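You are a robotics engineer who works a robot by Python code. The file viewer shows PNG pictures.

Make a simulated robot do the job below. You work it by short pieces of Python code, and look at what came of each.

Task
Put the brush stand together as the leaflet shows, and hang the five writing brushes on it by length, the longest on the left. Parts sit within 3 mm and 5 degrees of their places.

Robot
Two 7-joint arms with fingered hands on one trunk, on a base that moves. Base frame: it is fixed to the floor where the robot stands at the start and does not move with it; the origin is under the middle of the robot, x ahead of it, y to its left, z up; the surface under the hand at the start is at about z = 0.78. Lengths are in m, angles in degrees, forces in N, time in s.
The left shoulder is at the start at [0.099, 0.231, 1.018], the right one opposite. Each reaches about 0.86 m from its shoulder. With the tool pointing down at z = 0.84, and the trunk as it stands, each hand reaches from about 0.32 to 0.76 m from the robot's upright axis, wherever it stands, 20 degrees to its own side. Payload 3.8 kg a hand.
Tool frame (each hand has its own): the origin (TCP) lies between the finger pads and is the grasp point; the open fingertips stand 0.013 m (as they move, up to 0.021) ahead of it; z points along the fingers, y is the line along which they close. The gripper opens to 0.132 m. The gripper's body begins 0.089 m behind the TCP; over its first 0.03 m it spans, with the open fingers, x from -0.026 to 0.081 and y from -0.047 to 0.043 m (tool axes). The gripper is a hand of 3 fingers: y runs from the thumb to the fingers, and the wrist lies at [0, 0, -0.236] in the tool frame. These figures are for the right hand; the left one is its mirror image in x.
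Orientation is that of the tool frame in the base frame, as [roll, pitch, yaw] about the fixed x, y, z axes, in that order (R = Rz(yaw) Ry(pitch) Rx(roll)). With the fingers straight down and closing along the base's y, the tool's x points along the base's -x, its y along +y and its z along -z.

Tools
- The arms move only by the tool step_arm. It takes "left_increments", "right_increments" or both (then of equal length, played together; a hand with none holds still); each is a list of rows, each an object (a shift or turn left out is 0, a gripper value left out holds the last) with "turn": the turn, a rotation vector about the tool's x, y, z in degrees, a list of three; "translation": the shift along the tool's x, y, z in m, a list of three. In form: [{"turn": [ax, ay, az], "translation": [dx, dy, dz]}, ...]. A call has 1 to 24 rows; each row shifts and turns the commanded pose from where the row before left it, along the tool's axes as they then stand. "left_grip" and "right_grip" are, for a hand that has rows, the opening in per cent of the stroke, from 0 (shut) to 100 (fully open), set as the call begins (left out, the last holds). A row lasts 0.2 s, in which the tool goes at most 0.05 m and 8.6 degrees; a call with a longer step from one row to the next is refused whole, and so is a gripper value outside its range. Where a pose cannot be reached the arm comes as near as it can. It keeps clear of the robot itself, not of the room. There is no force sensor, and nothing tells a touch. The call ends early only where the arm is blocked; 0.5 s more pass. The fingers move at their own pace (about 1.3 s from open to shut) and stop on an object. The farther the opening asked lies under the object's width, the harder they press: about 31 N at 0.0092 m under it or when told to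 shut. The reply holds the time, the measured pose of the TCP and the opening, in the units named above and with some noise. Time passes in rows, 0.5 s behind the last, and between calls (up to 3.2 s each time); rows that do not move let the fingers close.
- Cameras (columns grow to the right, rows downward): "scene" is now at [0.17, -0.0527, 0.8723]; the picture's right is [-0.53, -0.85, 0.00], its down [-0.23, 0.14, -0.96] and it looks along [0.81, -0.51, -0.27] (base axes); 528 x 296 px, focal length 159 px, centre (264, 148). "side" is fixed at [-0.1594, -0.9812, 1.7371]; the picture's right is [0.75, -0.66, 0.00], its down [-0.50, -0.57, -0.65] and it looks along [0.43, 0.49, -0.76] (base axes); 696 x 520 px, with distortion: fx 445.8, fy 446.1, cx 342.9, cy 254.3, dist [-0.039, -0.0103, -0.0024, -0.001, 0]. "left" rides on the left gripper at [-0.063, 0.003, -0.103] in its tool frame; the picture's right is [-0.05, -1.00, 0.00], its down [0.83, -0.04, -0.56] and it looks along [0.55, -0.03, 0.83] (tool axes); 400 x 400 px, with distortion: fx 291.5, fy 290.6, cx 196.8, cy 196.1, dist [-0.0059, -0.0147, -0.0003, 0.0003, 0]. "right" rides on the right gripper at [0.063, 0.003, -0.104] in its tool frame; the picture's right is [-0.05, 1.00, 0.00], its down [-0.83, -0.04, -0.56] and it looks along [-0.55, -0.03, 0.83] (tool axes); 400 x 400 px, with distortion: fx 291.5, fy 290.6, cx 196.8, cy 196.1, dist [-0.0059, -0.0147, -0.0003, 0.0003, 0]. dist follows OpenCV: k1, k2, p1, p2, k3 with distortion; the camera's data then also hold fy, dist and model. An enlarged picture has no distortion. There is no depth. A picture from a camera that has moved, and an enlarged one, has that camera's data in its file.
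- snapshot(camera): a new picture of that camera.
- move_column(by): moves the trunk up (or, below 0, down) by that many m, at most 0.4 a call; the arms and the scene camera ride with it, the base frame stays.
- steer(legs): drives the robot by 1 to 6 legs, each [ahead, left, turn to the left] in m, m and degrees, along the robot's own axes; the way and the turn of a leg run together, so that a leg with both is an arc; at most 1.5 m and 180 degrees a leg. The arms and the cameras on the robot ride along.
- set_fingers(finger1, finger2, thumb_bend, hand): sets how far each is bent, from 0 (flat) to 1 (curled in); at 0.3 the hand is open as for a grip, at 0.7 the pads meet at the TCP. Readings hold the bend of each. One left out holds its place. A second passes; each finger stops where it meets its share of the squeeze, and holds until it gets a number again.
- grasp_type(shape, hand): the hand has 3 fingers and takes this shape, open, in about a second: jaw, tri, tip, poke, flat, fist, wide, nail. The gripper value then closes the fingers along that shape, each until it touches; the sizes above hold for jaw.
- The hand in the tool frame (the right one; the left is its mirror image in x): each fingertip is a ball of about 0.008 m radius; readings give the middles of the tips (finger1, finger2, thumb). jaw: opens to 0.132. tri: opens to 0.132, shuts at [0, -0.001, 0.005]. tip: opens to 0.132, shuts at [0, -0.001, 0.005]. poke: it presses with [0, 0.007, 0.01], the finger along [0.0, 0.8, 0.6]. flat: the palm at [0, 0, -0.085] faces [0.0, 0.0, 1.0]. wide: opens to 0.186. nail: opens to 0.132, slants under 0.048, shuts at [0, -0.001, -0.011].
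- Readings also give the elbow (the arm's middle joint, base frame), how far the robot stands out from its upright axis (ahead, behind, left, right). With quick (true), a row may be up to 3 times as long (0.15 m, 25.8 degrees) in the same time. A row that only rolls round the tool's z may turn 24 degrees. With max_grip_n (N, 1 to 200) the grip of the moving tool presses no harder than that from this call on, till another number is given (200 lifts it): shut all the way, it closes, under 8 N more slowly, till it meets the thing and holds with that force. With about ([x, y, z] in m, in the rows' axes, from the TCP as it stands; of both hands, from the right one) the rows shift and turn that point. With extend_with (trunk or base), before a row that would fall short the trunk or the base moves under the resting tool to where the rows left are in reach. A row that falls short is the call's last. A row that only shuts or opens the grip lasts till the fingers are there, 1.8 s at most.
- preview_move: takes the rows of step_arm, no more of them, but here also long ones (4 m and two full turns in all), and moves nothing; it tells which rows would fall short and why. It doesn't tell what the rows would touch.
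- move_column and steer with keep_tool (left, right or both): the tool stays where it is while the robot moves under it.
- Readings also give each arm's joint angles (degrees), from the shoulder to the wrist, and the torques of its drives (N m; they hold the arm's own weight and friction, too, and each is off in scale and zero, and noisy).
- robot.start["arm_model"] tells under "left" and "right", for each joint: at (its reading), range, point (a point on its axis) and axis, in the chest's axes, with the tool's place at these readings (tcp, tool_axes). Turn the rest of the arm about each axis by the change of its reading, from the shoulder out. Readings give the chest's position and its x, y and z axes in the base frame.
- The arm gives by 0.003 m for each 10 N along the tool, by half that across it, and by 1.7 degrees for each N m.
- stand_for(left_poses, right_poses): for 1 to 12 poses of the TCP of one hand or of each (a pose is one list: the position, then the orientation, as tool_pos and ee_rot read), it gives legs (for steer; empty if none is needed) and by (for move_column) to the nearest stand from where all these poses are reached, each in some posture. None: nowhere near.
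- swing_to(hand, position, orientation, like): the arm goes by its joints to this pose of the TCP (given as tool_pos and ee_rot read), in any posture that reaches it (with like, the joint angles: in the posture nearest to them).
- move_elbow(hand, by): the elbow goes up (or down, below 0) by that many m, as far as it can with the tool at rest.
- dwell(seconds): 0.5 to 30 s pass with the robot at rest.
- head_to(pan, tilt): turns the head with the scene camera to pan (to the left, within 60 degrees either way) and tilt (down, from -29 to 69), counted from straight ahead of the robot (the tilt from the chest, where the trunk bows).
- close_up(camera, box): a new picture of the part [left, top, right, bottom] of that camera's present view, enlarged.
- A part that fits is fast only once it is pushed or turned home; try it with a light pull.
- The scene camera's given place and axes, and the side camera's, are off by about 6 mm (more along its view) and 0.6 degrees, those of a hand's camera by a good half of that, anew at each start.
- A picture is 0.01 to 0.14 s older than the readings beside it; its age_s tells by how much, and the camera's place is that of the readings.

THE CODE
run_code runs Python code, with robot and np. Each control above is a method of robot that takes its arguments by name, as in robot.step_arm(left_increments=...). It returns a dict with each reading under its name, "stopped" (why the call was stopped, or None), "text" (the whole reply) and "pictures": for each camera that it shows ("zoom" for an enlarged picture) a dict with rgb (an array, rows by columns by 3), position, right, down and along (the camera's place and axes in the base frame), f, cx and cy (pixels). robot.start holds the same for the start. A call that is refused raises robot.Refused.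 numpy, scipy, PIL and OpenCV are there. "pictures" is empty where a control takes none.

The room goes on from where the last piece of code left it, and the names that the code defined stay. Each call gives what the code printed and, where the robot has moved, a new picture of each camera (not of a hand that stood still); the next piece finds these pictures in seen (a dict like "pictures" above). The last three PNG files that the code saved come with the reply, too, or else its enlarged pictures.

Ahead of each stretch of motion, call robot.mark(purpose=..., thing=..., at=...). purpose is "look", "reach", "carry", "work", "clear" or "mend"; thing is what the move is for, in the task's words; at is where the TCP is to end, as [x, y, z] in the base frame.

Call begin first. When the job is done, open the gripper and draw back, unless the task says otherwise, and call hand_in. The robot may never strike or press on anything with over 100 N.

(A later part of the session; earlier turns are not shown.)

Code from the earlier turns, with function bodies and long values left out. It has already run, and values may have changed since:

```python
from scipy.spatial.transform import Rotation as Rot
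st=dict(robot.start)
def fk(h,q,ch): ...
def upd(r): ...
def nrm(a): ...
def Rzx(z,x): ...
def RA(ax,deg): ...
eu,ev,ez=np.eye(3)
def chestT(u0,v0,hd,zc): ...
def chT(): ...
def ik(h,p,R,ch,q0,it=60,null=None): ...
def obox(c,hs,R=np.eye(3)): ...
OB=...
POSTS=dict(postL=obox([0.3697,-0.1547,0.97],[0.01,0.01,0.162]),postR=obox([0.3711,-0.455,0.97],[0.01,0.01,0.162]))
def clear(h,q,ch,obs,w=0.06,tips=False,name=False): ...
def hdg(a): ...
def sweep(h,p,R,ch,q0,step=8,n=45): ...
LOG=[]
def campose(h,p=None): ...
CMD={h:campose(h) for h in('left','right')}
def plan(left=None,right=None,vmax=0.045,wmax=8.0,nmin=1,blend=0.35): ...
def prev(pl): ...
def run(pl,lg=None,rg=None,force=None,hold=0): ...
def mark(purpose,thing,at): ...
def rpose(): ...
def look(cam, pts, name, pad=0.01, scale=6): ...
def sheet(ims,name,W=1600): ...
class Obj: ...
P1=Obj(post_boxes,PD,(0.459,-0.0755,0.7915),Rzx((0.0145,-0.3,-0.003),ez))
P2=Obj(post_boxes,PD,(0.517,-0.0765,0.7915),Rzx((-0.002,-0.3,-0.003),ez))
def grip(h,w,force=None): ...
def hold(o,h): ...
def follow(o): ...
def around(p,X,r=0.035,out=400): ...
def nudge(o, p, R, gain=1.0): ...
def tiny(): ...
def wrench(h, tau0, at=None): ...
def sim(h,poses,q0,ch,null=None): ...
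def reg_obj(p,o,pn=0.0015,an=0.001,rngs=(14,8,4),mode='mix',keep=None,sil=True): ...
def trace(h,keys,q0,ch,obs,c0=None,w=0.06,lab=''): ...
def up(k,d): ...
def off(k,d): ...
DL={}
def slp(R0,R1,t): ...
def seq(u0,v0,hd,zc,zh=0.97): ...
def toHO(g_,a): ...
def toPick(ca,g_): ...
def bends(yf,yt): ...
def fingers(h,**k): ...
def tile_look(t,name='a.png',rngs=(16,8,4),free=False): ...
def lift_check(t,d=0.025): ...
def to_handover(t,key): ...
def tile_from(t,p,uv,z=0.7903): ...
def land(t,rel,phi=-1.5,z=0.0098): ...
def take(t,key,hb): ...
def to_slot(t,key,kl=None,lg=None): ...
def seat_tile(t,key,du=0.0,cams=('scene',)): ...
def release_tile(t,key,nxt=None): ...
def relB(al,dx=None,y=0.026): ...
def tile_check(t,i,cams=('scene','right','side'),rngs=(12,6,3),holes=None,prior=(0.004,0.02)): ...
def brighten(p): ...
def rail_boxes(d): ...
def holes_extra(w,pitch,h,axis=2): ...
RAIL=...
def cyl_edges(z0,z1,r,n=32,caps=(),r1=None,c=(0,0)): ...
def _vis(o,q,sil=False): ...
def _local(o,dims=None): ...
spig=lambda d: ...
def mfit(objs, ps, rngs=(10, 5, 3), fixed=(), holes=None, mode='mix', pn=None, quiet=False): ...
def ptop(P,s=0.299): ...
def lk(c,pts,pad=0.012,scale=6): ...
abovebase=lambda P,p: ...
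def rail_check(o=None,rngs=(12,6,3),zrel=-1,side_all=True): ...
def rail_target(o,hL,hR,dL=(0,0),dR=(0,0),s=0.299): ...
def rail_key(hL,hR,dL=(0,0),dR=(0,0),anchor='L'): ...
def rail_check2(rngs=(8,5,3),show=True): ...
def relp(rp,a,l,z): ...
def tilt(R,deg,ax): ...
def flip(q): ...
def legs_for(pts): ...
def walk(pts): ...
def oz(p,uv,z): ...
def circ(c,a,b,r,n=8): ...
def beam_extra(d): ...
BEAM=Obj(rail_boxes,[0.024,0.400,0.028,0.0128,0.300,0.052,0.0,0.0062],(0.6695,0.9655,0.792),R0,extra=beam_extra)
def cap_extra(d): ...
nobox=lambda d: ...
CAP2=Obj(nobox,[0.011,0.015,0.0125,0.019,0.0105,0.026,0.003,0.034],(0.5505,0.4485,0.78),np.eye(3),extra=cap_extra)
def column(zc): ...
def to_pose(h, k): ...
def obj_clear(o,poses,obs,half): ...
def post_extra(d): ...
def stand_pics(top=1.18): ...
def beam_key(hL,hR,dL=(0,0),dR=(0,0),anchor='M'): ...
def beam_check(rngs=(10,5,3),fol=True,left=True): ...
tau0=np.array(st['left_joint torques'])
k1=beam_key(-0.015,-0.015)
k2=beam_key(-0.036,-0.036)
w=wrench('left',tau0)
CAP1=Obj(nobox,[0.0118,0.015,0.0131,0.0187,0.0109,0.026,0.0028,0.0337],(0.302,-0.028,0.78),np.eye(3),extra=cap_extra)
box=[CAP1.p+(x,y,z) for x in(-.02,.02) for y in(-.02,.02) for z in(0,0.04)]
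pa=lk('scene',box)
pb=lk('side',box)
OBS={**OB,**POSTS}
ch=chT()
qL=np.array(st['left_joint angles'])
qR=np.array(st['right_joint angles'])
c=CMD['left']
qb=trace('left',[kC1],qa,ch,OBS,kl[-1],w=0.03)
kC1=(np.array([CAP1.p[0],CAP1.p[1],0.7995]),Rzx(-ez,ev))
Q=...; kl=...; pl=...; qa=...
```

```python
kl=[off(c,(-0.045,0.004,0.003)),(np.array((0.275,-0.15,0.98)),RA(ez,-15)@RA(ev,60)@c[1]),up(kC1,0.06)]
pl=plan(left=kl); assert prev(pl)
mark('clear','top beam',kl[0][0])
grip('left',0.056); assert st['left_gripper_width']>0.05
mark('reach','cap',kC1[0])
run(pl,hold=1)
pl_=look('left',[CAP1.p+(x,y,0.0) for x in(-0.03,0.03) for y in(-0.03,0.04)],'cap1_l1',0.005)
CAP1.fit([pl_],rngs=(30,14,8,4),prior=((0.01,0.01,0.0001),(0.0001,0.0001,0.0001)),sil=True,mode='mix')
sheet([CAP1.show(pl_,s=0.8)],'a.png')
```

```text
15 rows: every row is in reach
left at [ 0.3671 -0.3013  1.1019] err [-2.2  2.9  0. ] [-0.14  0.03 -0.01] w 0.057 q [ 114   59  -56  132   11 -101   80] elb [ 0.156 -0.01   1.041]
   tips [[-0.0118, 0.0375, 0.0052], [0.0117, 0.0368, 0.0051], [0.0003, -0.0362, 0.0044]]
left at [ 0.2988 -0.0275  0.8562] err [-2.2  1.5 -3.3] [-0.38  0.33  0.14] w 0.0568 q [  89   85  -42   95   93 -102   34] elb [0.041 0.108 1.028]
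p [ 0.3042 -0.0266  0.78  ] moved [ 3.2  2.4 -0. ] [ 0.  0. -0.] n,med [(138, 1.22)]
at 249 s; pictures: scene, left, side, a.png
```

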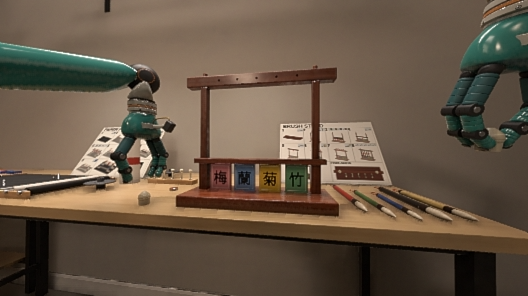

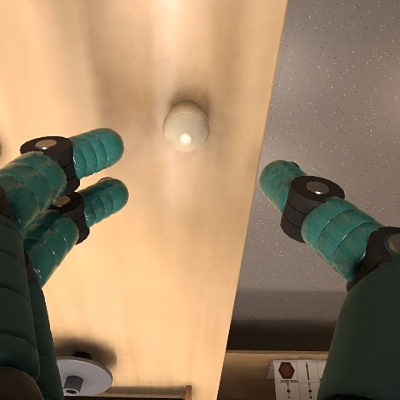

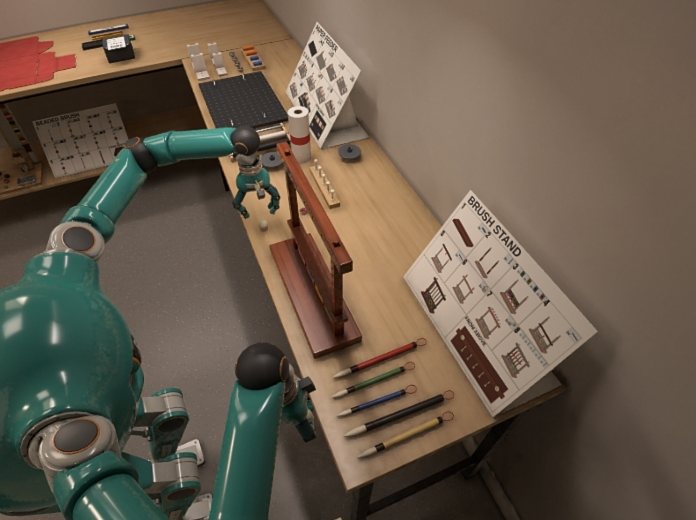

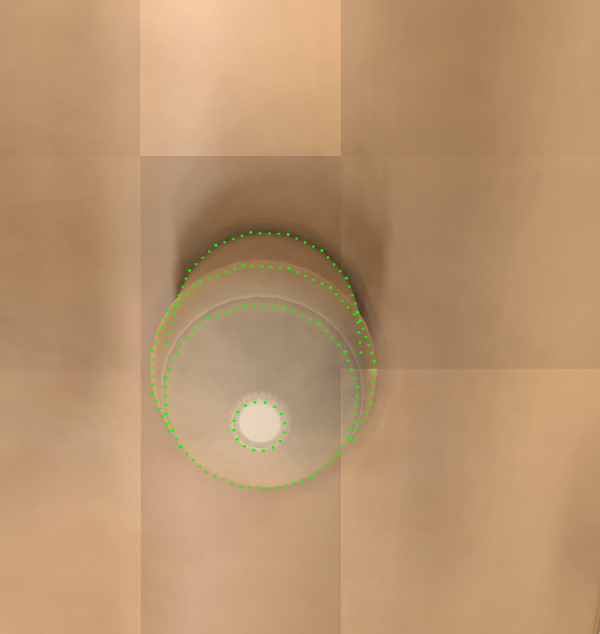

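```python
kC1=(np.array([CAP1.p[0]-0.0022,CAP1.p[1],0.8003]),Rzx(-ez,ev))
kl=to_pose('left',kC1); kl=(kl[0]-(0,0,0.0012),kl[1])
run(plan(left=[up(kl,0.035),kl],vmax=0.02),lg=0.036,hold=1)
pl_=look('left',[CAP1.p+(x,y,0.015) for x in(-0.03,0.03) for y in(-0.03,0.03)],'cap1_l2',0.005,scale=4)
CAP1.fit([pl_],rngs=(14,8,4),prior=((0.01,0.01,0.0001),(0.0001,0.0001,0.0001)),sil=True,mode='mix'); hold(CAP1,'left'); print(CAP1.rel[0]*1000)
sheet([CAP1.show(pl_,s=0.8)],'a.png')
```

```text
left at [ 0.3034 -0.0287  0.8017] err [-0.9 -0.6 -0.7] [-0.64  0.08 -0.25] w 0.0348 q [ 83  83 -43  96  90 -95  33] elb [0.039 0.109 1.01 ]
p [ 0.3051 -0.027   0.78  ] moved [ 0.9 -0.4  0. ] [0. 0. 0.] n,med [(146, 1.45)] 
[ 1.7995  1.6298 21.6812]
at 250 s; pictures: scene, left, side, a.png
```

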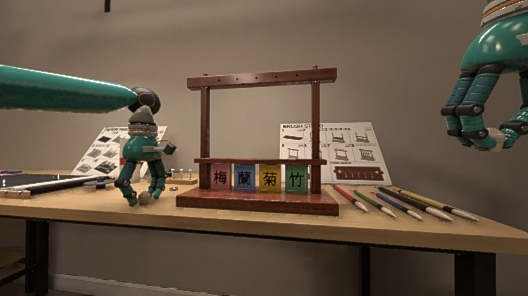

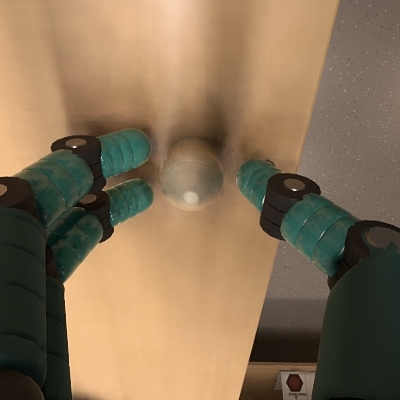

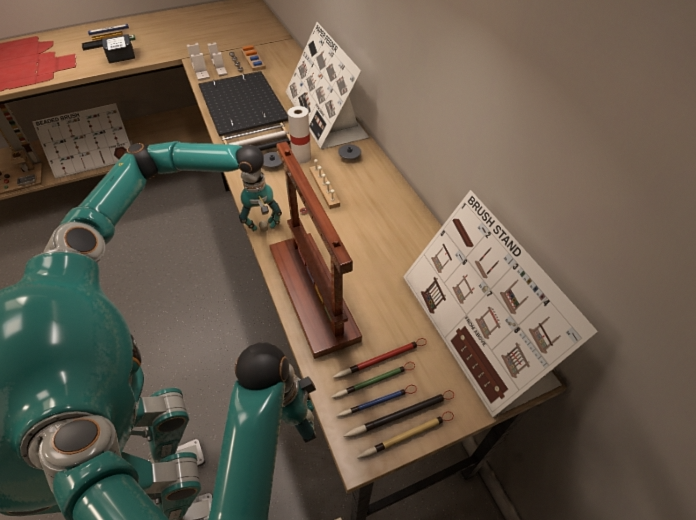

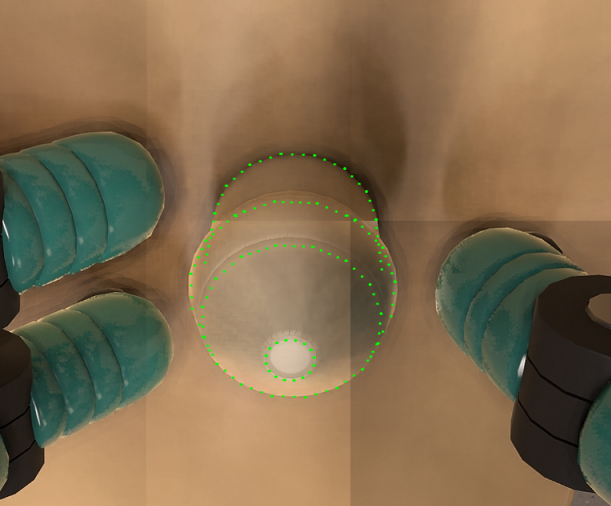

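```python
assert campose('left')[0][2]<0.803
grip('left',0.0,18)
hold(CAP1,'left')
mark('carry','caps',ptop(P1,0.341)+(0,0,0.01))
c=CMD['left']
run(plan(left=[up(c,0.03),(np.array([0.265,-0.03,0.885]),c[1])],vmax=0.03),hold=1)
follow(CAP1)
pl_=look('left',[CAP1.p+(x,y,0.015) for x in(-0.025,0.025) for y in(-0.03,0.03)],'cap1_l3',0.005)
pc_=lk('scene',[CAP1.p+(x,y,z) for x in(-0.02,0.02) for y in(-0.02,0.02) for z in(-0.01,0.04)])
pd_=lk('side',[CAP1.p+(x,y,z) for x in(-0.02,0.02) for y in(-0.02,0.02) for z in(-0.01,0.04)])
CAP1.p=CAP1.p+(0,0,0.002)
CAP1.fit([pl_],rngs=(20,10,5),prior=((0.003,0.003,0.0003),(0.05,0.05,0.0001)),sil=True,mode='mix'); hold(CAP1,'left'); print(CAP1.rel[0]*1000,CAP1.R[:,2])
sheet([CAP1.show(pl_,s=0.7)]+[CAP1.show(p,**around(p,CAP1.p+(0,0,0.015),0.035,450)) for p in(pc_,pd_)],'a.png',1700)
if st['left_gripper_width']>0.012: column(1.16)
```

```text
left at [ 0.3018 -0.0271  0.7997] err [-2.4  1.  -2.7] [-0.09  0.07 -0.24] w 0.0167 q [ 84  83 -44  96  89 -95  33] elb [0.039 0.111 1.012]
   tips [[-0.012, 0.017, 0.0047], [0.0124, 0.0164, 0.0051], [-0.0002, -0.0167, 0.0032]]
left at [ 0.2639 -0.0304  0.8838] err [-1.1 -0.4 -1.2] [-0.02  0.01 -0.23] w 0.0169 q [  88   90  -38  103   98 -103   37] elb [0.015 0.125 1.045]
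p [ 0.2663 -0.0294  0.8667] moved [-0.9  0.9  0.6] [ 4.86  2.07 -0.  ] n,med [(156, 0.86)] 
[ 0.8938  2.3004 17.1211] [ 0.035  -0.086   0.9957]
left [ 0.2644 -0.031   1.0237] [  72.   73.  -34.   91.   86. -110.   32.]
right [ 0.2235 -0.6696  1.0752] [ 82.  78. -40. 115. -86. 102. 147.]
chest [-0.225 -0.401  1.161]
at 255 s; pictures: scene, right, left, side, a.png
```

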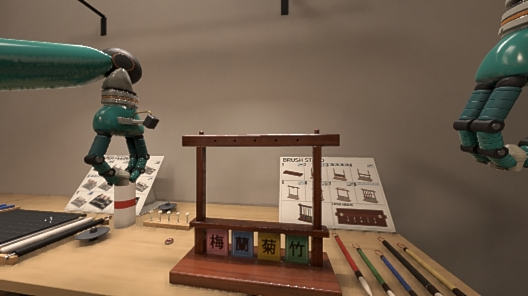

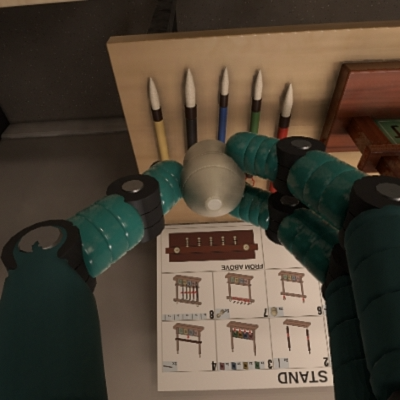

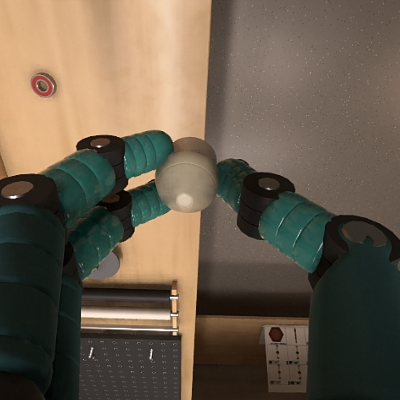

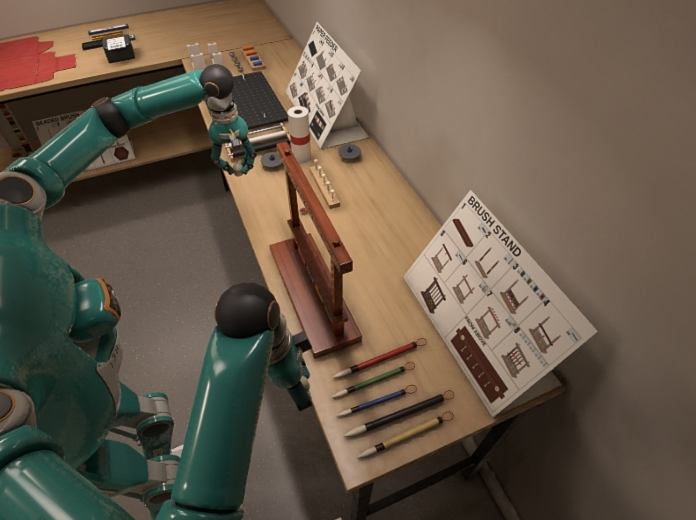

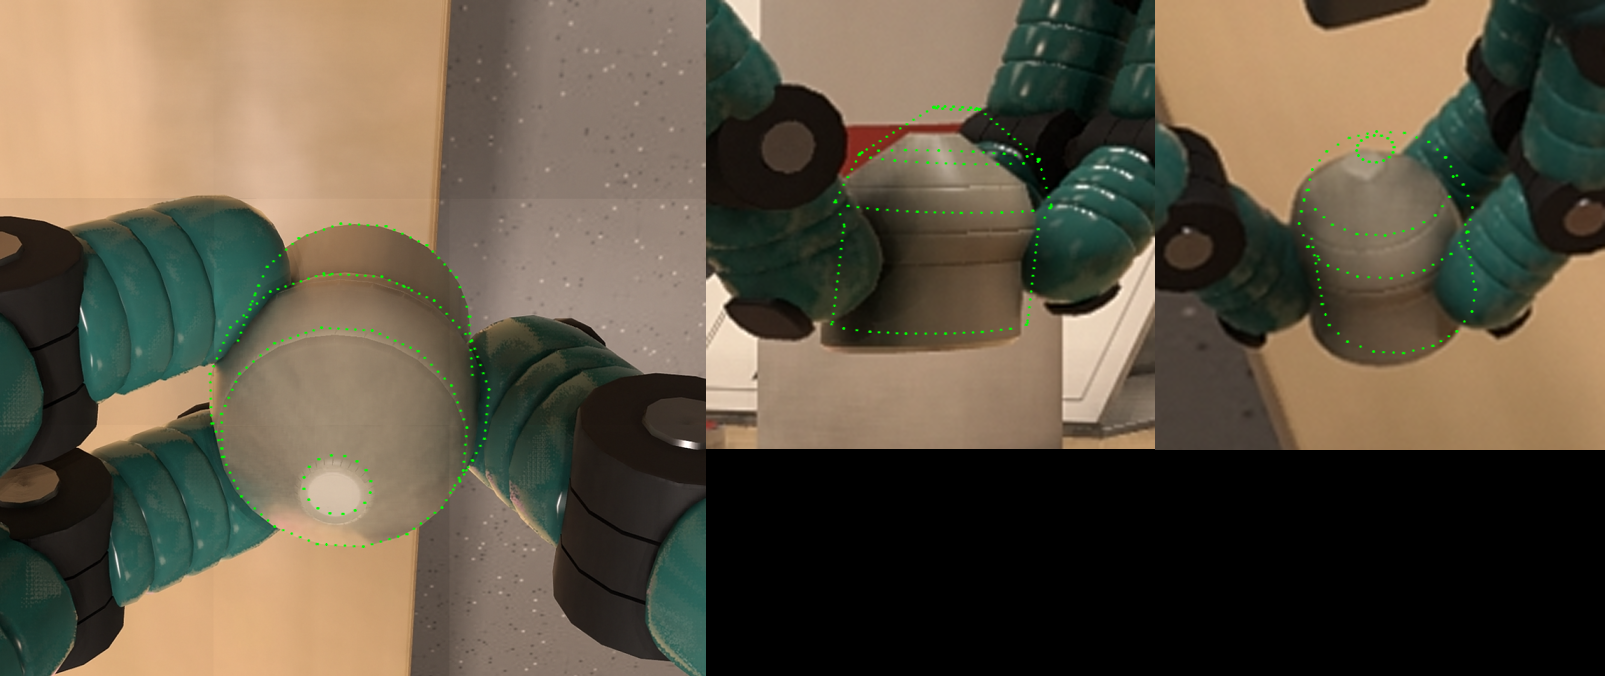

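```python
def cap_extra(d):
    r0,z1,r1,z2,r2,z3,r3,z4=d
    return cyl_edges(0,z1,r0,caps=(-1,1))+cyl_edges(z1,z2,r0,r1=r1)+cyl_edges(z2,z3,r1,r1=r2,caps=(-1,1))+cyl_edges(z3,z4,r2,r1=r3,caps=(1,))
def cap_extra(d):
    r0,z1,r1,z2,r2,z3,r3,z4=d
    return cyl_edges(0,z1,r0,caps=(-1,))+cyl_edges(z1,z2,r0,r1=r1)+cyl_edges(z2,z3,r1,r1=r2)+cyl_edges(z3,z4,r2,r1=r3,caps=(1,))
CAP1.extra=CAP2.extra=cap_extra
CAP1.dims=np.array([0.012,0.013,0.013,0.0175,0.011,0.025,0.003,0.033]); CAP1.R=np.eye(3); CAP1.p=np.array([0.2662,-0.030,0.8645])
CAP1.fit([pl_],rngs=(20,10,5),prior=((0.003,0.003,0.0003),(0.003,0.003,0.0001)),sil=True,mode='mix')
for p in(pc_,pd_): reg_obj(p,CAP1,pn=0.003,rngs=(12,6,3))
for i in range(2):
    CAP1.fit([pl_,pc_,pd_],rngs=(5,3),dims=True,prior=((0.003,0.003,0.002),(0.05,0.05,0.0001)),sil=True,mode='mix')
    for p in(pc_,pd_): reg_obj(p,CAP1,pn=0.003,rngs=(4,3))
print(CAP1.R[:,2])
hc=(np.array([0.2639,-0.0304,0.8838]),LOG[-1][2][1]); CAP1.rel=(hc[1].T@(CAP1.p-hc[0]),hc[1].T@CAP1.R); print(CAP1.rel[0]*1000)
CAP2.dims=CAP1.dims.copy()
sheet([CAP1.show(pl_,s=0.7)]+[CAP1.show(p,**around(p,CAP1.p+(0,0,0.015),0.035,450)) for p in(pc_,pd_)],'a.png',1700)
ch=chT(); rp=rpose()
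for h,R,rel in(('left',Rzx(-ez,ev),(0.44,0.171,1.185)),('right',Rzx(-ez,hdg(200)),(0.44,-0.129,1.185))):
    q0=np.array(st[h+'_joint angles']); k=(relp(rp,*rel),R)
    trace(h,[k],q0,ch,OBS,w=0.02)
    print([(q.round().astype(int).tolist(),round(float(fk(h,q,ch)[2][3][2]),2)) for q in sweep(h,*CMD[h],ch,q0,step=14)[::2]])
print(prev(plan(left=(relp(rp,0.44,0.171,1.185),Rzx(-ez,ev)),right=(relp(rp,0.44,-0.129,1.185),Rzx(-ez,hdg(200))))))
```

```text
p [ 0.2664 -0.0287  0.8645] moved [0.2 1.3 0. ] [-0.01  0.02 -0.  ] n,med [(58, 0.75)] 
cam shift [ 0.5106 -0.6871 -0.0784] [ 0.  0. -0.] 29 0.8735998833398674
numpy/_core/fromnumeric.py:3860: RuntimeWarning: Mean of empty slice.
  return _methods._mean(a, axis=axis, dtype=dtype,
numpy/_core/_methods.py:144: RuntimeWarning: invalid value encountered in scalar divide
  ret = ret.dtype.type(ret / rcount)
cam shift [-0. -0.  0.] [0. 0. 0.] 0 nan
p [ 0.2665 -0.0285  0.8646] moved [0.  0.2 0.1] [ 0.87  0.91 -0.  ] n,med [(59, 0.51), (31, 0.85), (1, 1.64)] [0.0121 0.0131 0.0132 0.0175 0.0112 0.0252 0.003  0.0329]
cam shift [ 0.6108 -0.7727 -0.0423] [ 0.  0. -0.] 29 0.7011115269694823
cam shift [0. 0. 0.] [0. 0. 0.] 1 1.6245351209949996
p [ 0.2664 -0.0285  0.8648] moved [-0.1 -0.   0.2] [ 0.96  0.63 -0.  ] n,med [(59, 0.51), (29, 0.83), (1, 1.74)] [0.0121 0.0131 0.0131 0.0175 0.0112 0.0252 0.003  0.033 ]
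cam shift [ 0.5851 -1.0017  0.086 ] [ 0.  0. -0.] 32 0.6170326650776139
cam shift [0. 0. 0.] [0. 0. 0.] 1 1.7810032664692068
[ 0.0271 -0.0318  0.9991]
[ 1.7677  2.4116 19.0208]
 left 8 rows q [ 112   62  -55   94  111 -115   64] elb [0.07 0.   1.29] min clear 56 stand_beam @1 end 144 margin 0 jump 7 err 0.0
[([141, 76, -137, 92, 124, -69, 21], 1.35), ([128, 82, -117, 92, 115, -77, 26], 1.31), ([113, 84, -96, 93, 108, -84, 29], 1.28), ([98, 83, -75, 93, 102, -91, 31], 1.24), ([83, 80, -54, 92, 95, -100, 32], 1.2), ([72, 73, -34, 91, 86, -110, 32], 1.16)]
 right 6 rows q [113  54 -55  92 -70 115 140] elb [ 0.1  -0.76  1.29] min clear 150 stand_beam @2 end 170 margin 0 jump 7 err 0.0
[([160, 77, -142, 115, -63, 60, 135], 1.4), ([146, 83, -123, 116, -70, 70, 140], 1.36), ([130, 86, -102, 116, -75, 78, 143], 1.32), ([113, 87, -81, 116, -78, 85, 144], 1.29), ([97, 84, -60, 116, -81, 92, 146], 1.25), ([82, 78, -40, 115, -86, 102, 147], 1.2)]
8 rows: every row is in reach
True
at 255 s; pictures: scene, side, a.png
```

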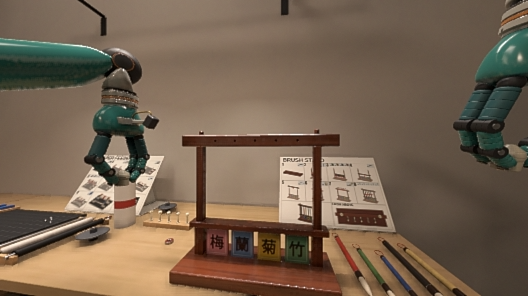

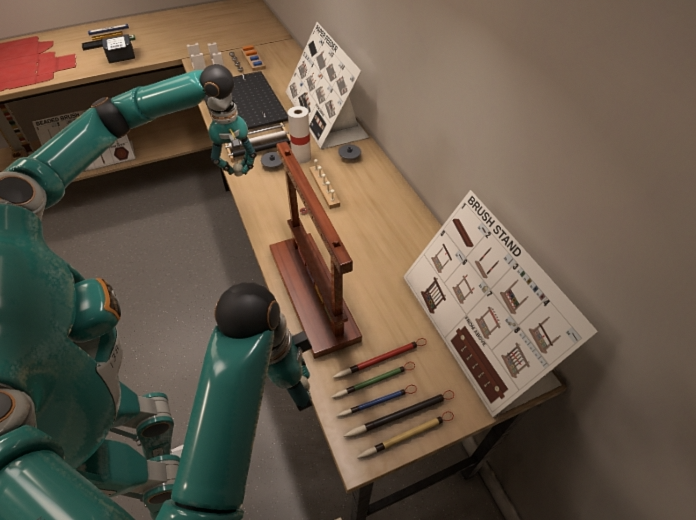

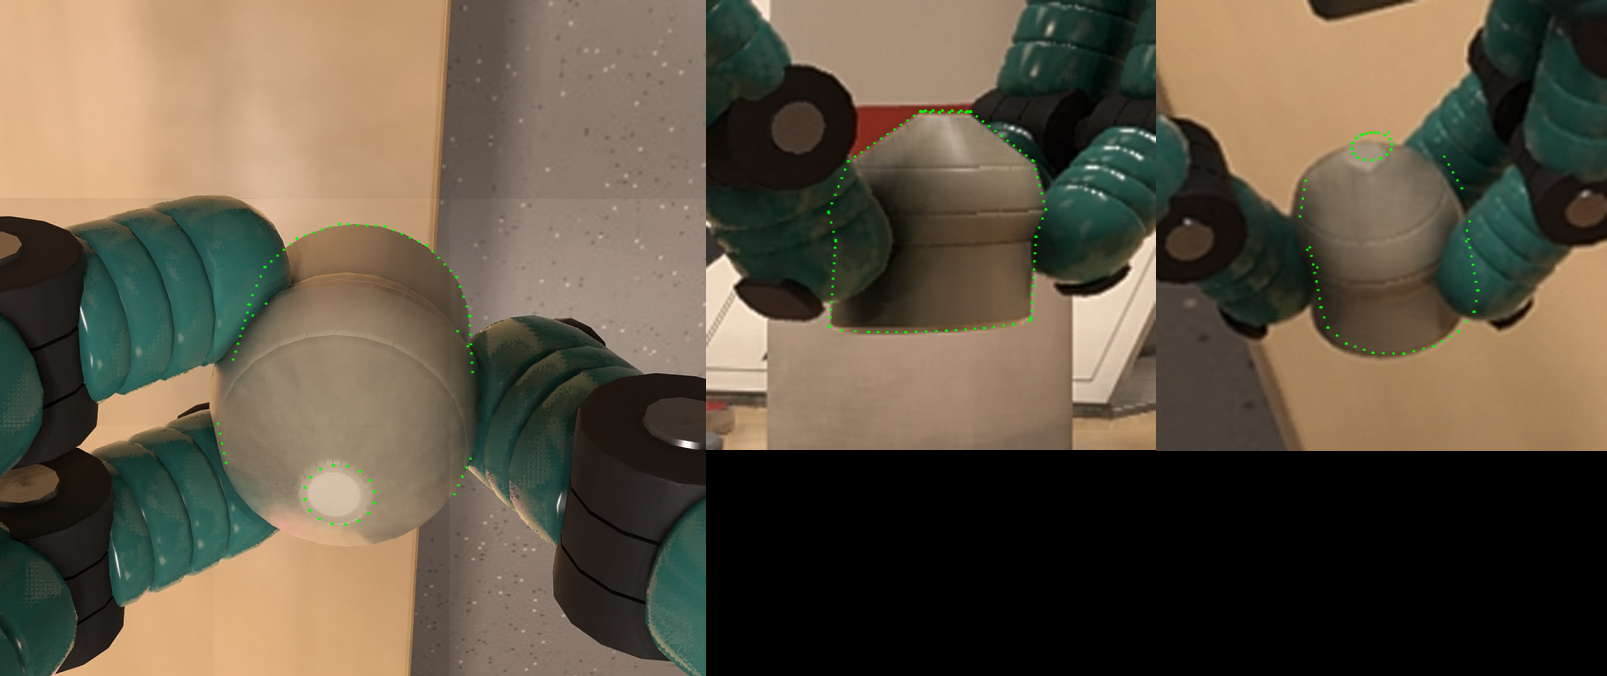

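```python
def lathe(prof,n=32,m=16):
    # prof: (r,z) from bottom to top; closed at both ends
    out=[]; e=lambda t:np.array([np.cos(t),np.sin(t),0]); P=[(0,prof[0][1])]+list(prof)+[(0,prof[-1][1])]
    def nn(i,t): (ra,za),(rb,zb)=P[i],P[i+1]; return nrm(e(t)*(zb-za)+ez*(ra-rb))
    for i in range(1,len(P)-2):
        (ra,za),(rb,zb)=P[i],P[i+1]
        if zb-za>0.0015:
            for t in np.arange(n)*2*np.pi/n: out.append((e(t)*ra+ez*za,e(t)*rb+ez*zb,nn(i,t-np.pi/n),nn(i,t+np.pi/n)))
    for i in range(1,len(P)-1):
        r,z=P[i]; a,b=nn(i-1,0),nn(i,0)
        if np.cross(a,b)[1]>0: continue   # concave ring
        for t in np.arange(m)*2*np.pi/m: out.append((e(t-np.pi/m)*r*1.013+ez*z,e(t+np.pi/m)*r*1.013+ez*z,nn(i-1,t),nn(i,t)))
    return out
def cap_extra(d): return lathe([(d[0],0),(d[0],d[1]),(d[2],d[3]),(d[4],d[5]),(d[6],d[7])])
CAP1.extra=CAP2.extra=cap_extra
kl=[(np.array([0.24,-0.09,1.15]),Rzx(-ez,ev)),(relp(rp,0.44,0.171,1.18),Rzx(-ez,ev))]; kr=[(relp(rp,0.44,-0.129,1.18),Rzx(-ez,hdg(200)))]
trace('left',kl,np.array(st['left_joint angles']),ch,OBS,w=0.02)
pl=plan(left=kl,right=kr,vmax=0.035); assert prev(pl)
r=run(pl)
follow(CAP1); follow(CAP2); print(CAP1.p,CAP2.p)
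assert not r.get('stopped') and min(CAP1.p[2],CAP2.p[2])>1.15
r=walk([(-0.072,-0.325,0)])
upd(robot.head_to(pan=0,tilt=-5))
tiny()
```

```text
left 8 rows q [ 111   62  -55   95  110 -115   65] elb [0.07 0.   1.28] min clear 63 stand_beam @1 end 141 margin 0 jump 9 err 0.0
10 rows: every row is in reach
left at [ 0.2124 -0.221   1.1812] err [-0.1  2.2  1.2] [-0.17 -0.02  0.12] w 0.0166 q [ 119   65  -70   94  115 -107   60] elb [0.05  0.008 1.318]
right at [ 0.2114 -0.5219  1.1813] err [-1.6  1.3  1.3] [ 0.16 -0.36 -0.02] w 0.0166 q [122  58 -71  93 -64 105 136] elb [ 0.07  -0.771  1.329]
[ 0.2148 -0.2193  1.1622] [ 0.212  -0.5188  1.1631]
robot [-0.069 -0.332  0.3  ] chest [-0.073 -0.33   1.165]
at 261 s; pictures: scene, right, left, side, z.png
```

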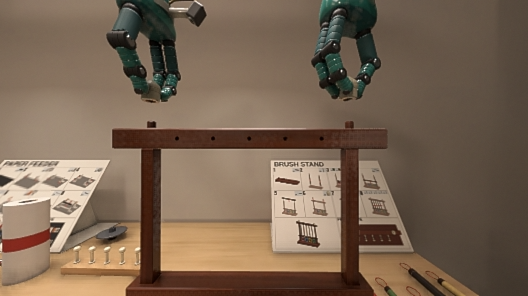

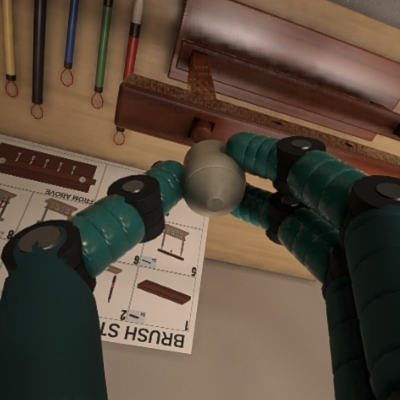

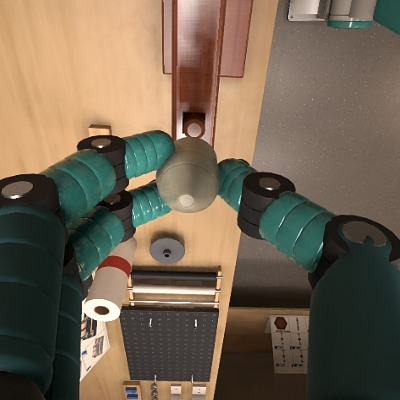

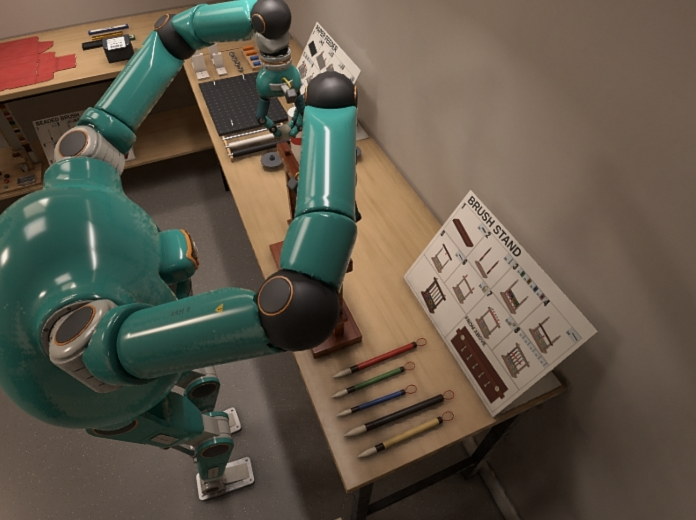

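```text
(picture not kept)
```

```python
DL.pop('left',None); DL.pop('right',None)
ps=[lk('scene',[(0.36,-0.09,1.2),(0.36,-0.52,1.2),(0.35,-0.11,0.86),(0.35,-0.50,0.86)],0.005,scale=5), lk('side',[(0.36,-0.09,1.14),(0.38,-0.2,1.14),(0.30,-0.11,0.78),(0.30,-0.50,0.78),(0.42,-0.5,0.78)],0.005)]
BEAM.R=RA(ez,0.28); BEAM.p=np.array([0.3703,-0.3038,1.1035])
mfit([(BEAM,0.001,0.003,None,False),(P1,0.0003,0.003,abovebase,True),(P2,0.0003,0.003,abovebase,True)],ps[:1],(16,8,4),fixed=[(RAIL,None,False)],pn={'scene':(0.003,0.003)})
print(BEAM.p,ptop(P1,0.341),ptop(P2,0.341))
im=BEAM.show(brighten(ps[0]))
follow(CAP1); follow(CAP2)
for o in (P1,P2,RAIL,CAP1,CAP2): im=o.show(ps[0],im,col=(0,255,255))
sheet([im],'a.png',1700)
```

```text
moved [0.5 0.3 0.3] [-0.01 -0.    0.03]; moved [ 0.1 -0.   0. ] [-0.01  0.03  0.  ]; moved [0.  0.  0.2] [ 0.02 -0.03 -0.01];
   scene ['215/1.0', '70/0.8', '68/0.8', '111/1.1'] [ 0.8 -0.5 -0.9] [-0.04 -0.19  0.07]
[ 0.3708 -0.3035  1.1038] [ 0.3697 -0.1533  1.1305] [ 0.3708 -0.4542  1.1303]
at 261 s; pictures: a.png
```

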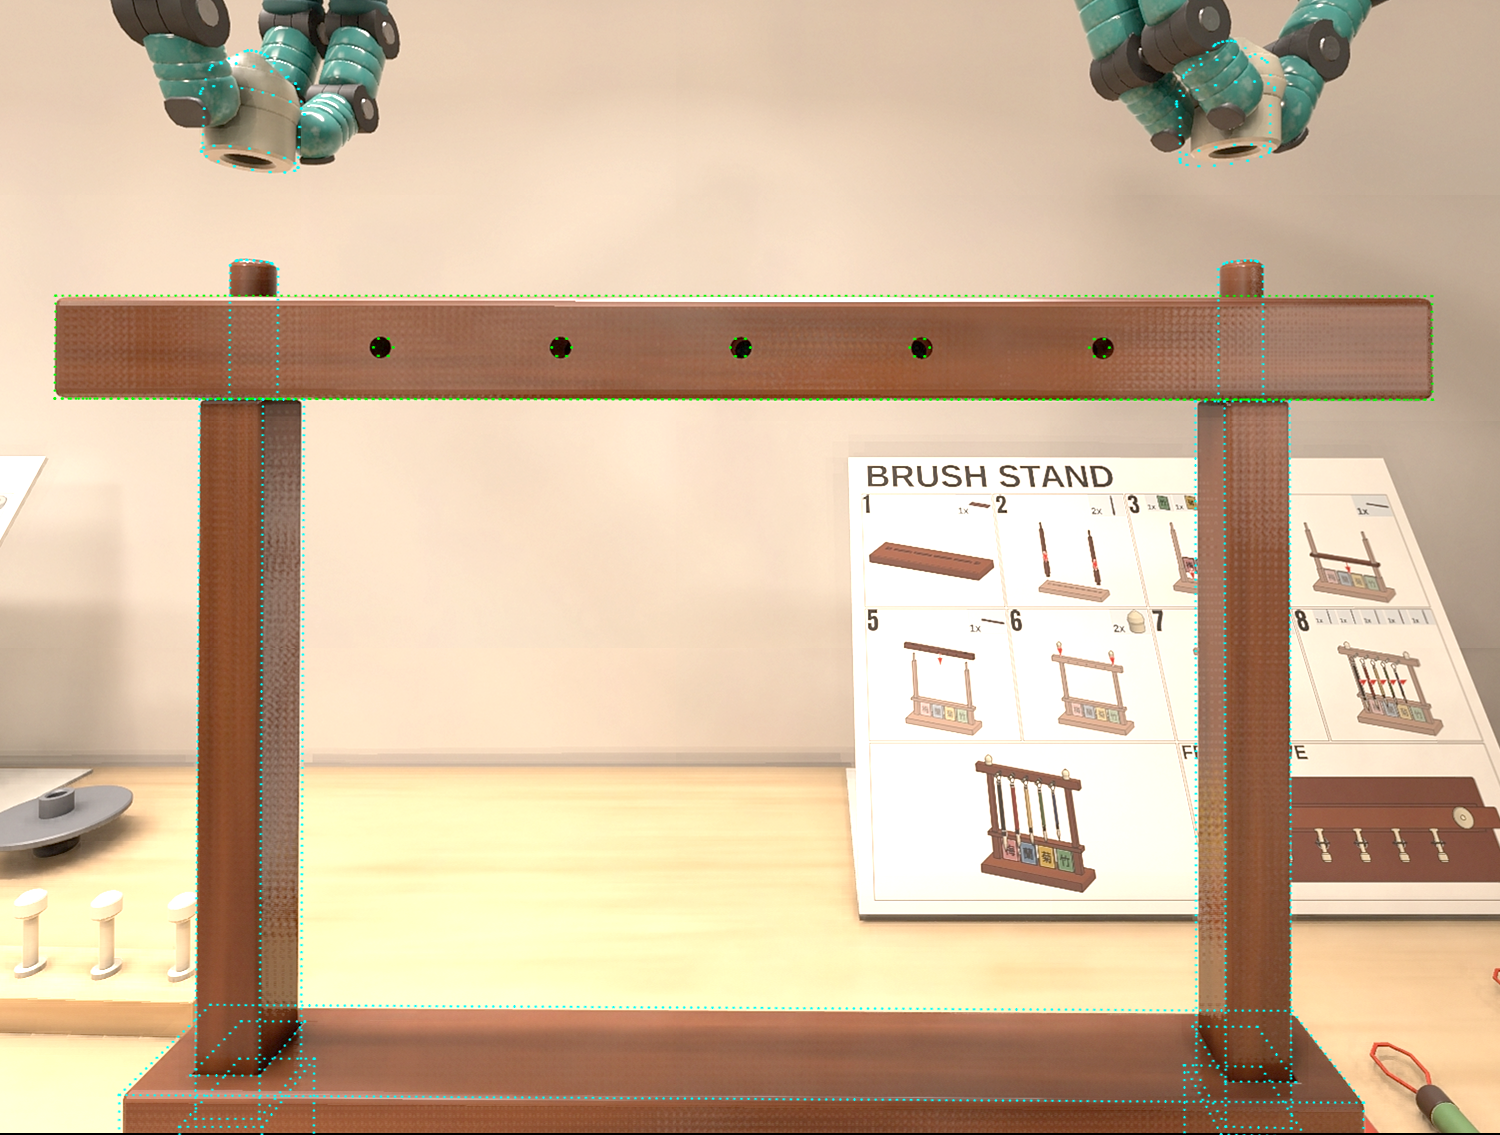

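```python
abovebeam=lambda P,p:P[:,2]>0.3305
def cap_check(C,P,rngs=(14,8,4),fol=True,sig=(0.003,0.04)):
    h=C.h
    if fol: follow(C)
    X=ptop(P,0.341)
    a=lk('scene',[X+(0,0.04,0.07),X+(0,-0.04,-0.06)],0.005); b=lk(h,[X+(x,y,-0.012) for x in(-0.04,0.04) for y in(-0.06,0.06)]+[C.p+(x,y,0.03) for x in(-.015,.015) for y in(-.015,.015)],0.003,scale=4)
    b['rgb0']=b['rgb']
    mfit([(C,sig[0],sig[1],None,True)],[a,b],rngs,fixed=[(BEAM,None,False),(P,abovebeam,True)],pn={h:(0.002,0.002),'scene':(0.0005,0.0005)})
    if fol: hold(C,h)
    print(h,'cap bottom - spigot top',((C.p-X)*1000).round(1),'axis',np.degrees(C.R[:2,2]).round(1),'rel',(C.rel[0]*1000).round(1))
    ims=[]
    for p in(a,b):
        k=around(p,(X+C.p)/2+(0,0,0.008),0.04,520); im=C.show(brighten(p),**k)
        for o in(P,BEAM): im=o.show(p,im,col=(0,255,255),**k)
        ims.append(im)
    return ims
CAP2.R=np.eye(3); CAP2.p=CAP2.p+(0,-0.002,0.001); hold(CAP2,'right')
ims=cap_check(CAP1,P1,(20,10,5,3))+cap_check(CAP2,P2,(24,12,6,3))
sheet(ims,'a.png',1100)
```

```text
moved [-1.4 -0.4 -0.3] [ 2.88 -0.66 -0.14];
   scene ['33/1.1', '47/0.7', '28/1.0'] [ 1.  -0.7 -0.8] [-0.04 -0.19  0.07]
   left ['76/0.5', '60/0.8', '3/0.3'] [-1.4  0.2 -2.1] [0.02 0.02 0.01]
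left cap bottom - spigot top [ 1.3  2.8 32.1] axis [ 1.2 -4.1] rel [ 1.4  1.  19.3]
 moved [-1.   0.3  3.6] [ 0.16 -3.43  0.  ];
   scene ['24/1.8', '48/0.7', '25/1.0'] [ 1.3 -0.4 -0.7] [-0.04 -0.2   0.07]
   right ['79/0.7', '91/0.4', '3/2.9'] [-0.  -0.9  1.5] [-0.    0.01 -0.01]
right cap bottom - spigot top [-2.1  3.7 36.9] axis [-3.4 -0.2] rel [ 0.   1.4 13.7]
at 261 s; pictures: a.png
```

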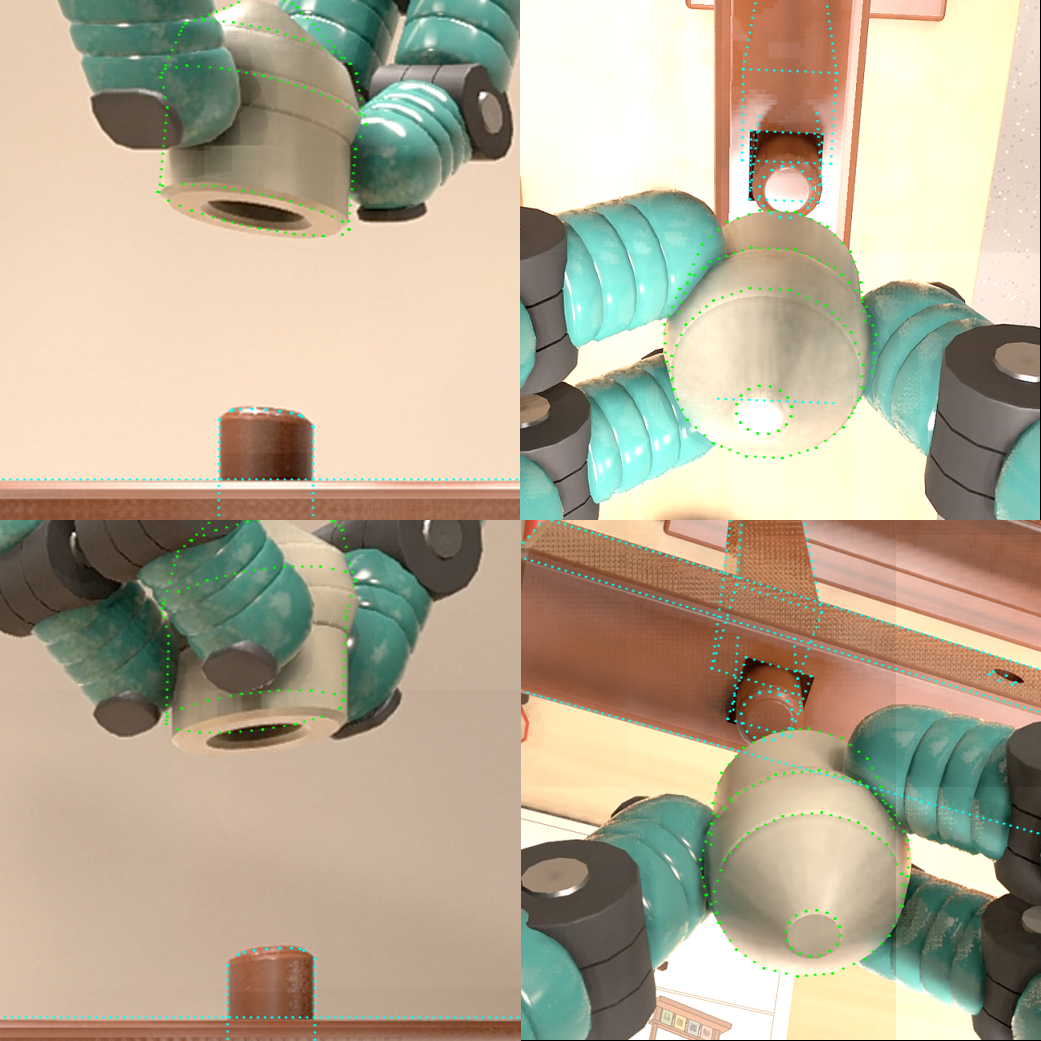

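```python
def cap_extra(d):
    out=lathe([(d[0]-0.0006,0),(d[0],0.0006),(d[0],d[1]),(d[2],d[3]),(d[4],d[5]),(d[6],d[7])])
    out=[e for e in out if not(abs(e[0][2])<1e-9 and abs(e[1][2])<1e-9)]
    for a,b in circ((0,0,0.0003),eu,ev,d[0]*1.0,16): out.append((a,b,-ez,nrm((a+b)*[1,1,0])))
    for a,b in circ((0,0,0.0008),eu,ev,0.0064,12): out.append((a,b,-ez,-ez))
    return [e for e in out if not(abs(e[0][2]-0.0006)<1e-9 and abs(e[1][2]-0.0006)<1e-9)]
CAP1.extra=CAP2.extra=cap_extra
CAP1.dims=np.array([0.012,0.013,0.0133,0.0175,0.0114,0.0252,0.0031,0.033]); CAP2.dims=CAP1.dims.copy()
def cap_check(C,P,rngs=(14,8,4),fol=True,zsig=0.001):
    h=C.h
    if fol: follow(C)
    X=ptop(P,0.341)
    a=lk('scene',[X+(0,0.04,0.07),X+(0,-0.04,-0.06)],0.005); b=lk(h,[X+(x,y,-0.012) for x in(-0.04,0.04) for y in(-0.06,0.06)]+[C.p+(x,y,0.03) for x in(-.015,.015) for y in(-.015,.015)],0.003,scale=4)
    mfit([(C,np.array([0.003,0.003,zsig]),0.03,None,True)],[a,b],rngs,fixed=[(BEAM,None,False),(P,abovebeam,True)],pn={h:(0.002,0.002),'scene':(0.0005,0.0005)})
    if fol: hold(C,h)
    print(h,'cap bottom - spigot top',((C.p-X)*1000).round(1),'axis',np.degrees(C.R[:2,2]).round(1),'rel',(C.rel[0]*1000).round(1))
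    ims=[]
    for p in(a,b):
        k=around(p,(X+C.p)/2+(0,0,0.008),0.04,600); im=C.show(brighten(p) if p is a else p,**k)
        for o in(P,BEAM): im=o.show(p,im,col=(0,255,255),**k)
        ims.append(im)
    return ims
CAP2.R=np.eye(3); CAP2.p=CAP2.p+(0.0012,0,-0.003); hold(CAP2,'right'); CAP1.p=CAP1.p-(0,0,0.0003); hold(CAP1,'left')
ims=cap_check(CAP1,P1,(6,4,3),zsig=0.0001)+cap_check(CAP2,P2,(8,5,3),zsig=0.0001)
sheet(ims,'a.png',1250)
```

```text
moved [-0.2 -0.2 -0. ] [-0.    0.5  -0.02];
   scene ['58/1.3', '51/0.5', '28/1.4'] [ 1.3 -0.7 -0.7] [-0.04 -0.19  0.07]
   left ['81/0.4', '55/0.6', '4/1.7'] [-1.4  0.5 -2.7] [0.03 0.01 0.  ]
left cap bottom - spigot top [ 1.1  2.6 31.8] axis [ 1.7 -4.1] rel [ 1.1  0.8 19.6]
 moved [-0.7 -0.4 -0. ] [-1.28 -0.71 -0.09];
   scene ['63/1.0', '46/0.3', '25/1.3'] [ 1.4 -0.3 -0.6] [-0.04 -0.2   0.07]
   right ['77/0.4', '87/0.6', '4/0.5'] [ 0.4 -1.3  0. ] [-0.01  0.03 -0.01]
right cap bottom - spigot top [-1.5  3.3 33.9] axis [-0.7  1.3] rel [-0.3  0.9 16.7]
at 261 s; pictures: a.png
```

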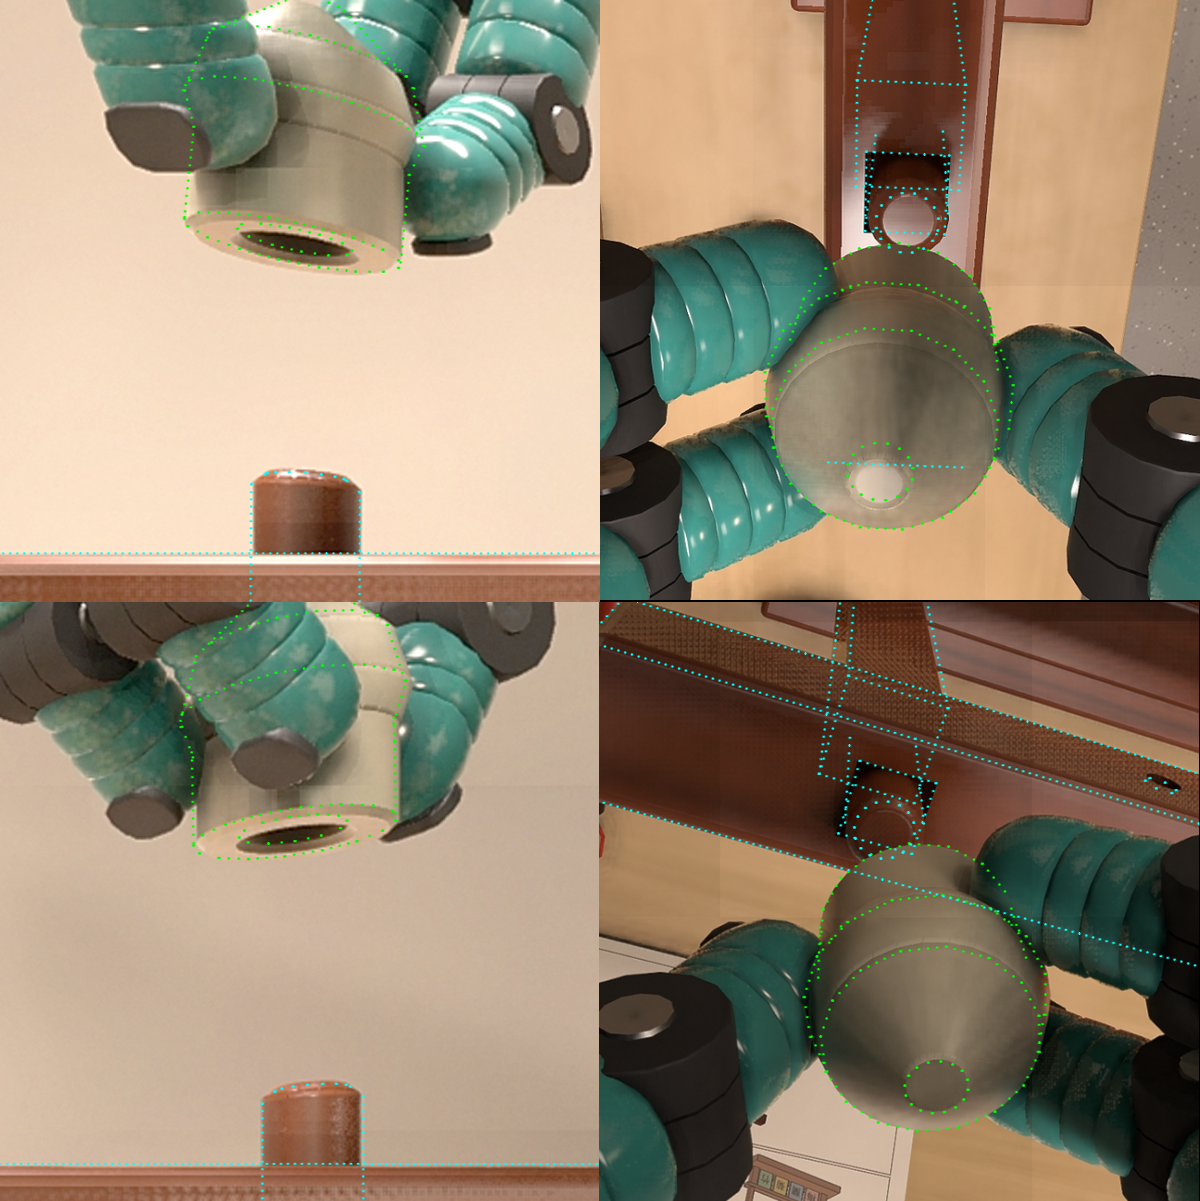

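```python
def upright(C,ax=ez):
    v=np.cross(C.R[:,2],ax); return Rot.from_rotvec(v).as_matrix()@C.R
CAP1.R=Rzx(nrm([np.radians(1.5),np.radians(-1.8),1]),eu); CAP1.p=CAP1.p+(0.0001,-0.0003,0); hold(CAP1,'left')
def cap_key(C,P,hz): return nudge(C,ptop(P,0.341)+(0,0,hz),upright(C))
kl=cap_key(CAP1,P1,0.004); kr=cap_key(CAP2,P2,0.004)
mark('carry','caps',kl[0]-(0,0,0.015))
run(plan(left=[up(kl,0.012),kl],right=[up(kr,0.012),kr],vmax=0.01,wmax=1),hold=1)
tauL=np.array(st['left_joint torques']); tauR=np.array(st['right_joint torques'])
ims=cap_check(CAP1,P1,(8,4,3),zsig=0.0005)+cap_check(CAP2,P2,(8,5,3),zsig=0.0005)
sheet(ims,'a.png',1250)
```

```text
left at [ 0.3692 -0.1525  1.1537] err [ 0.5  0.1 -0.1] [-0.19 -0.09  0.03] w 0.0166 q [ 115   68  -69  100  114 -101   62] elb [0.203 0.097 1.307]
right at [ 0.3714 -0.4542  1.1522] err [ 1.1  1.3 -0.8] [ 0.13 -0.08 -0.  ] w 0.0169 q [120  60 -75  96 -64  99 135] elb [ 0.227 -0.711  1.324]
 moved [ 0.  -0.5 -0. ] [-0.15  0.31 -0.01];
   scene ['59/0.9', '19/1.4', '28/0.3'] [ 1.5 -0.4 -0.8] [-0.04 -0.2   0.06]
   left ['84/0.5', '19/0.1', '0/0.0'] [-1.3 -0.6 -1.6] [ 0.04  0.01 -0.  ]
left cap bottom - spigot top [0.9 0.4 3.5] axis [0.3 0.3] rel [ 0.4  0.9 19.7]
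 moved [-0.4 -0.7 -0.6] [-0.47  1.12  0.1 ];
   scene ['70/0.8', '22/1.3', '25/0.4'] [ 1.4 -0.3 -0.8] [-0.04 -0.2   0.06]
   right ['77/0.6', '65/0.4', '2/1.8'] [-0.1 -2.1 -0.1] [-0.01  0.04 -0.01]
right cap bottom - spigot top [0.2 0.6 4.7] axis [1.1 0.4] rel [ 0.3  0.3 17.3]
at 262 s; pictures: scene, right, left, side, a.png
```

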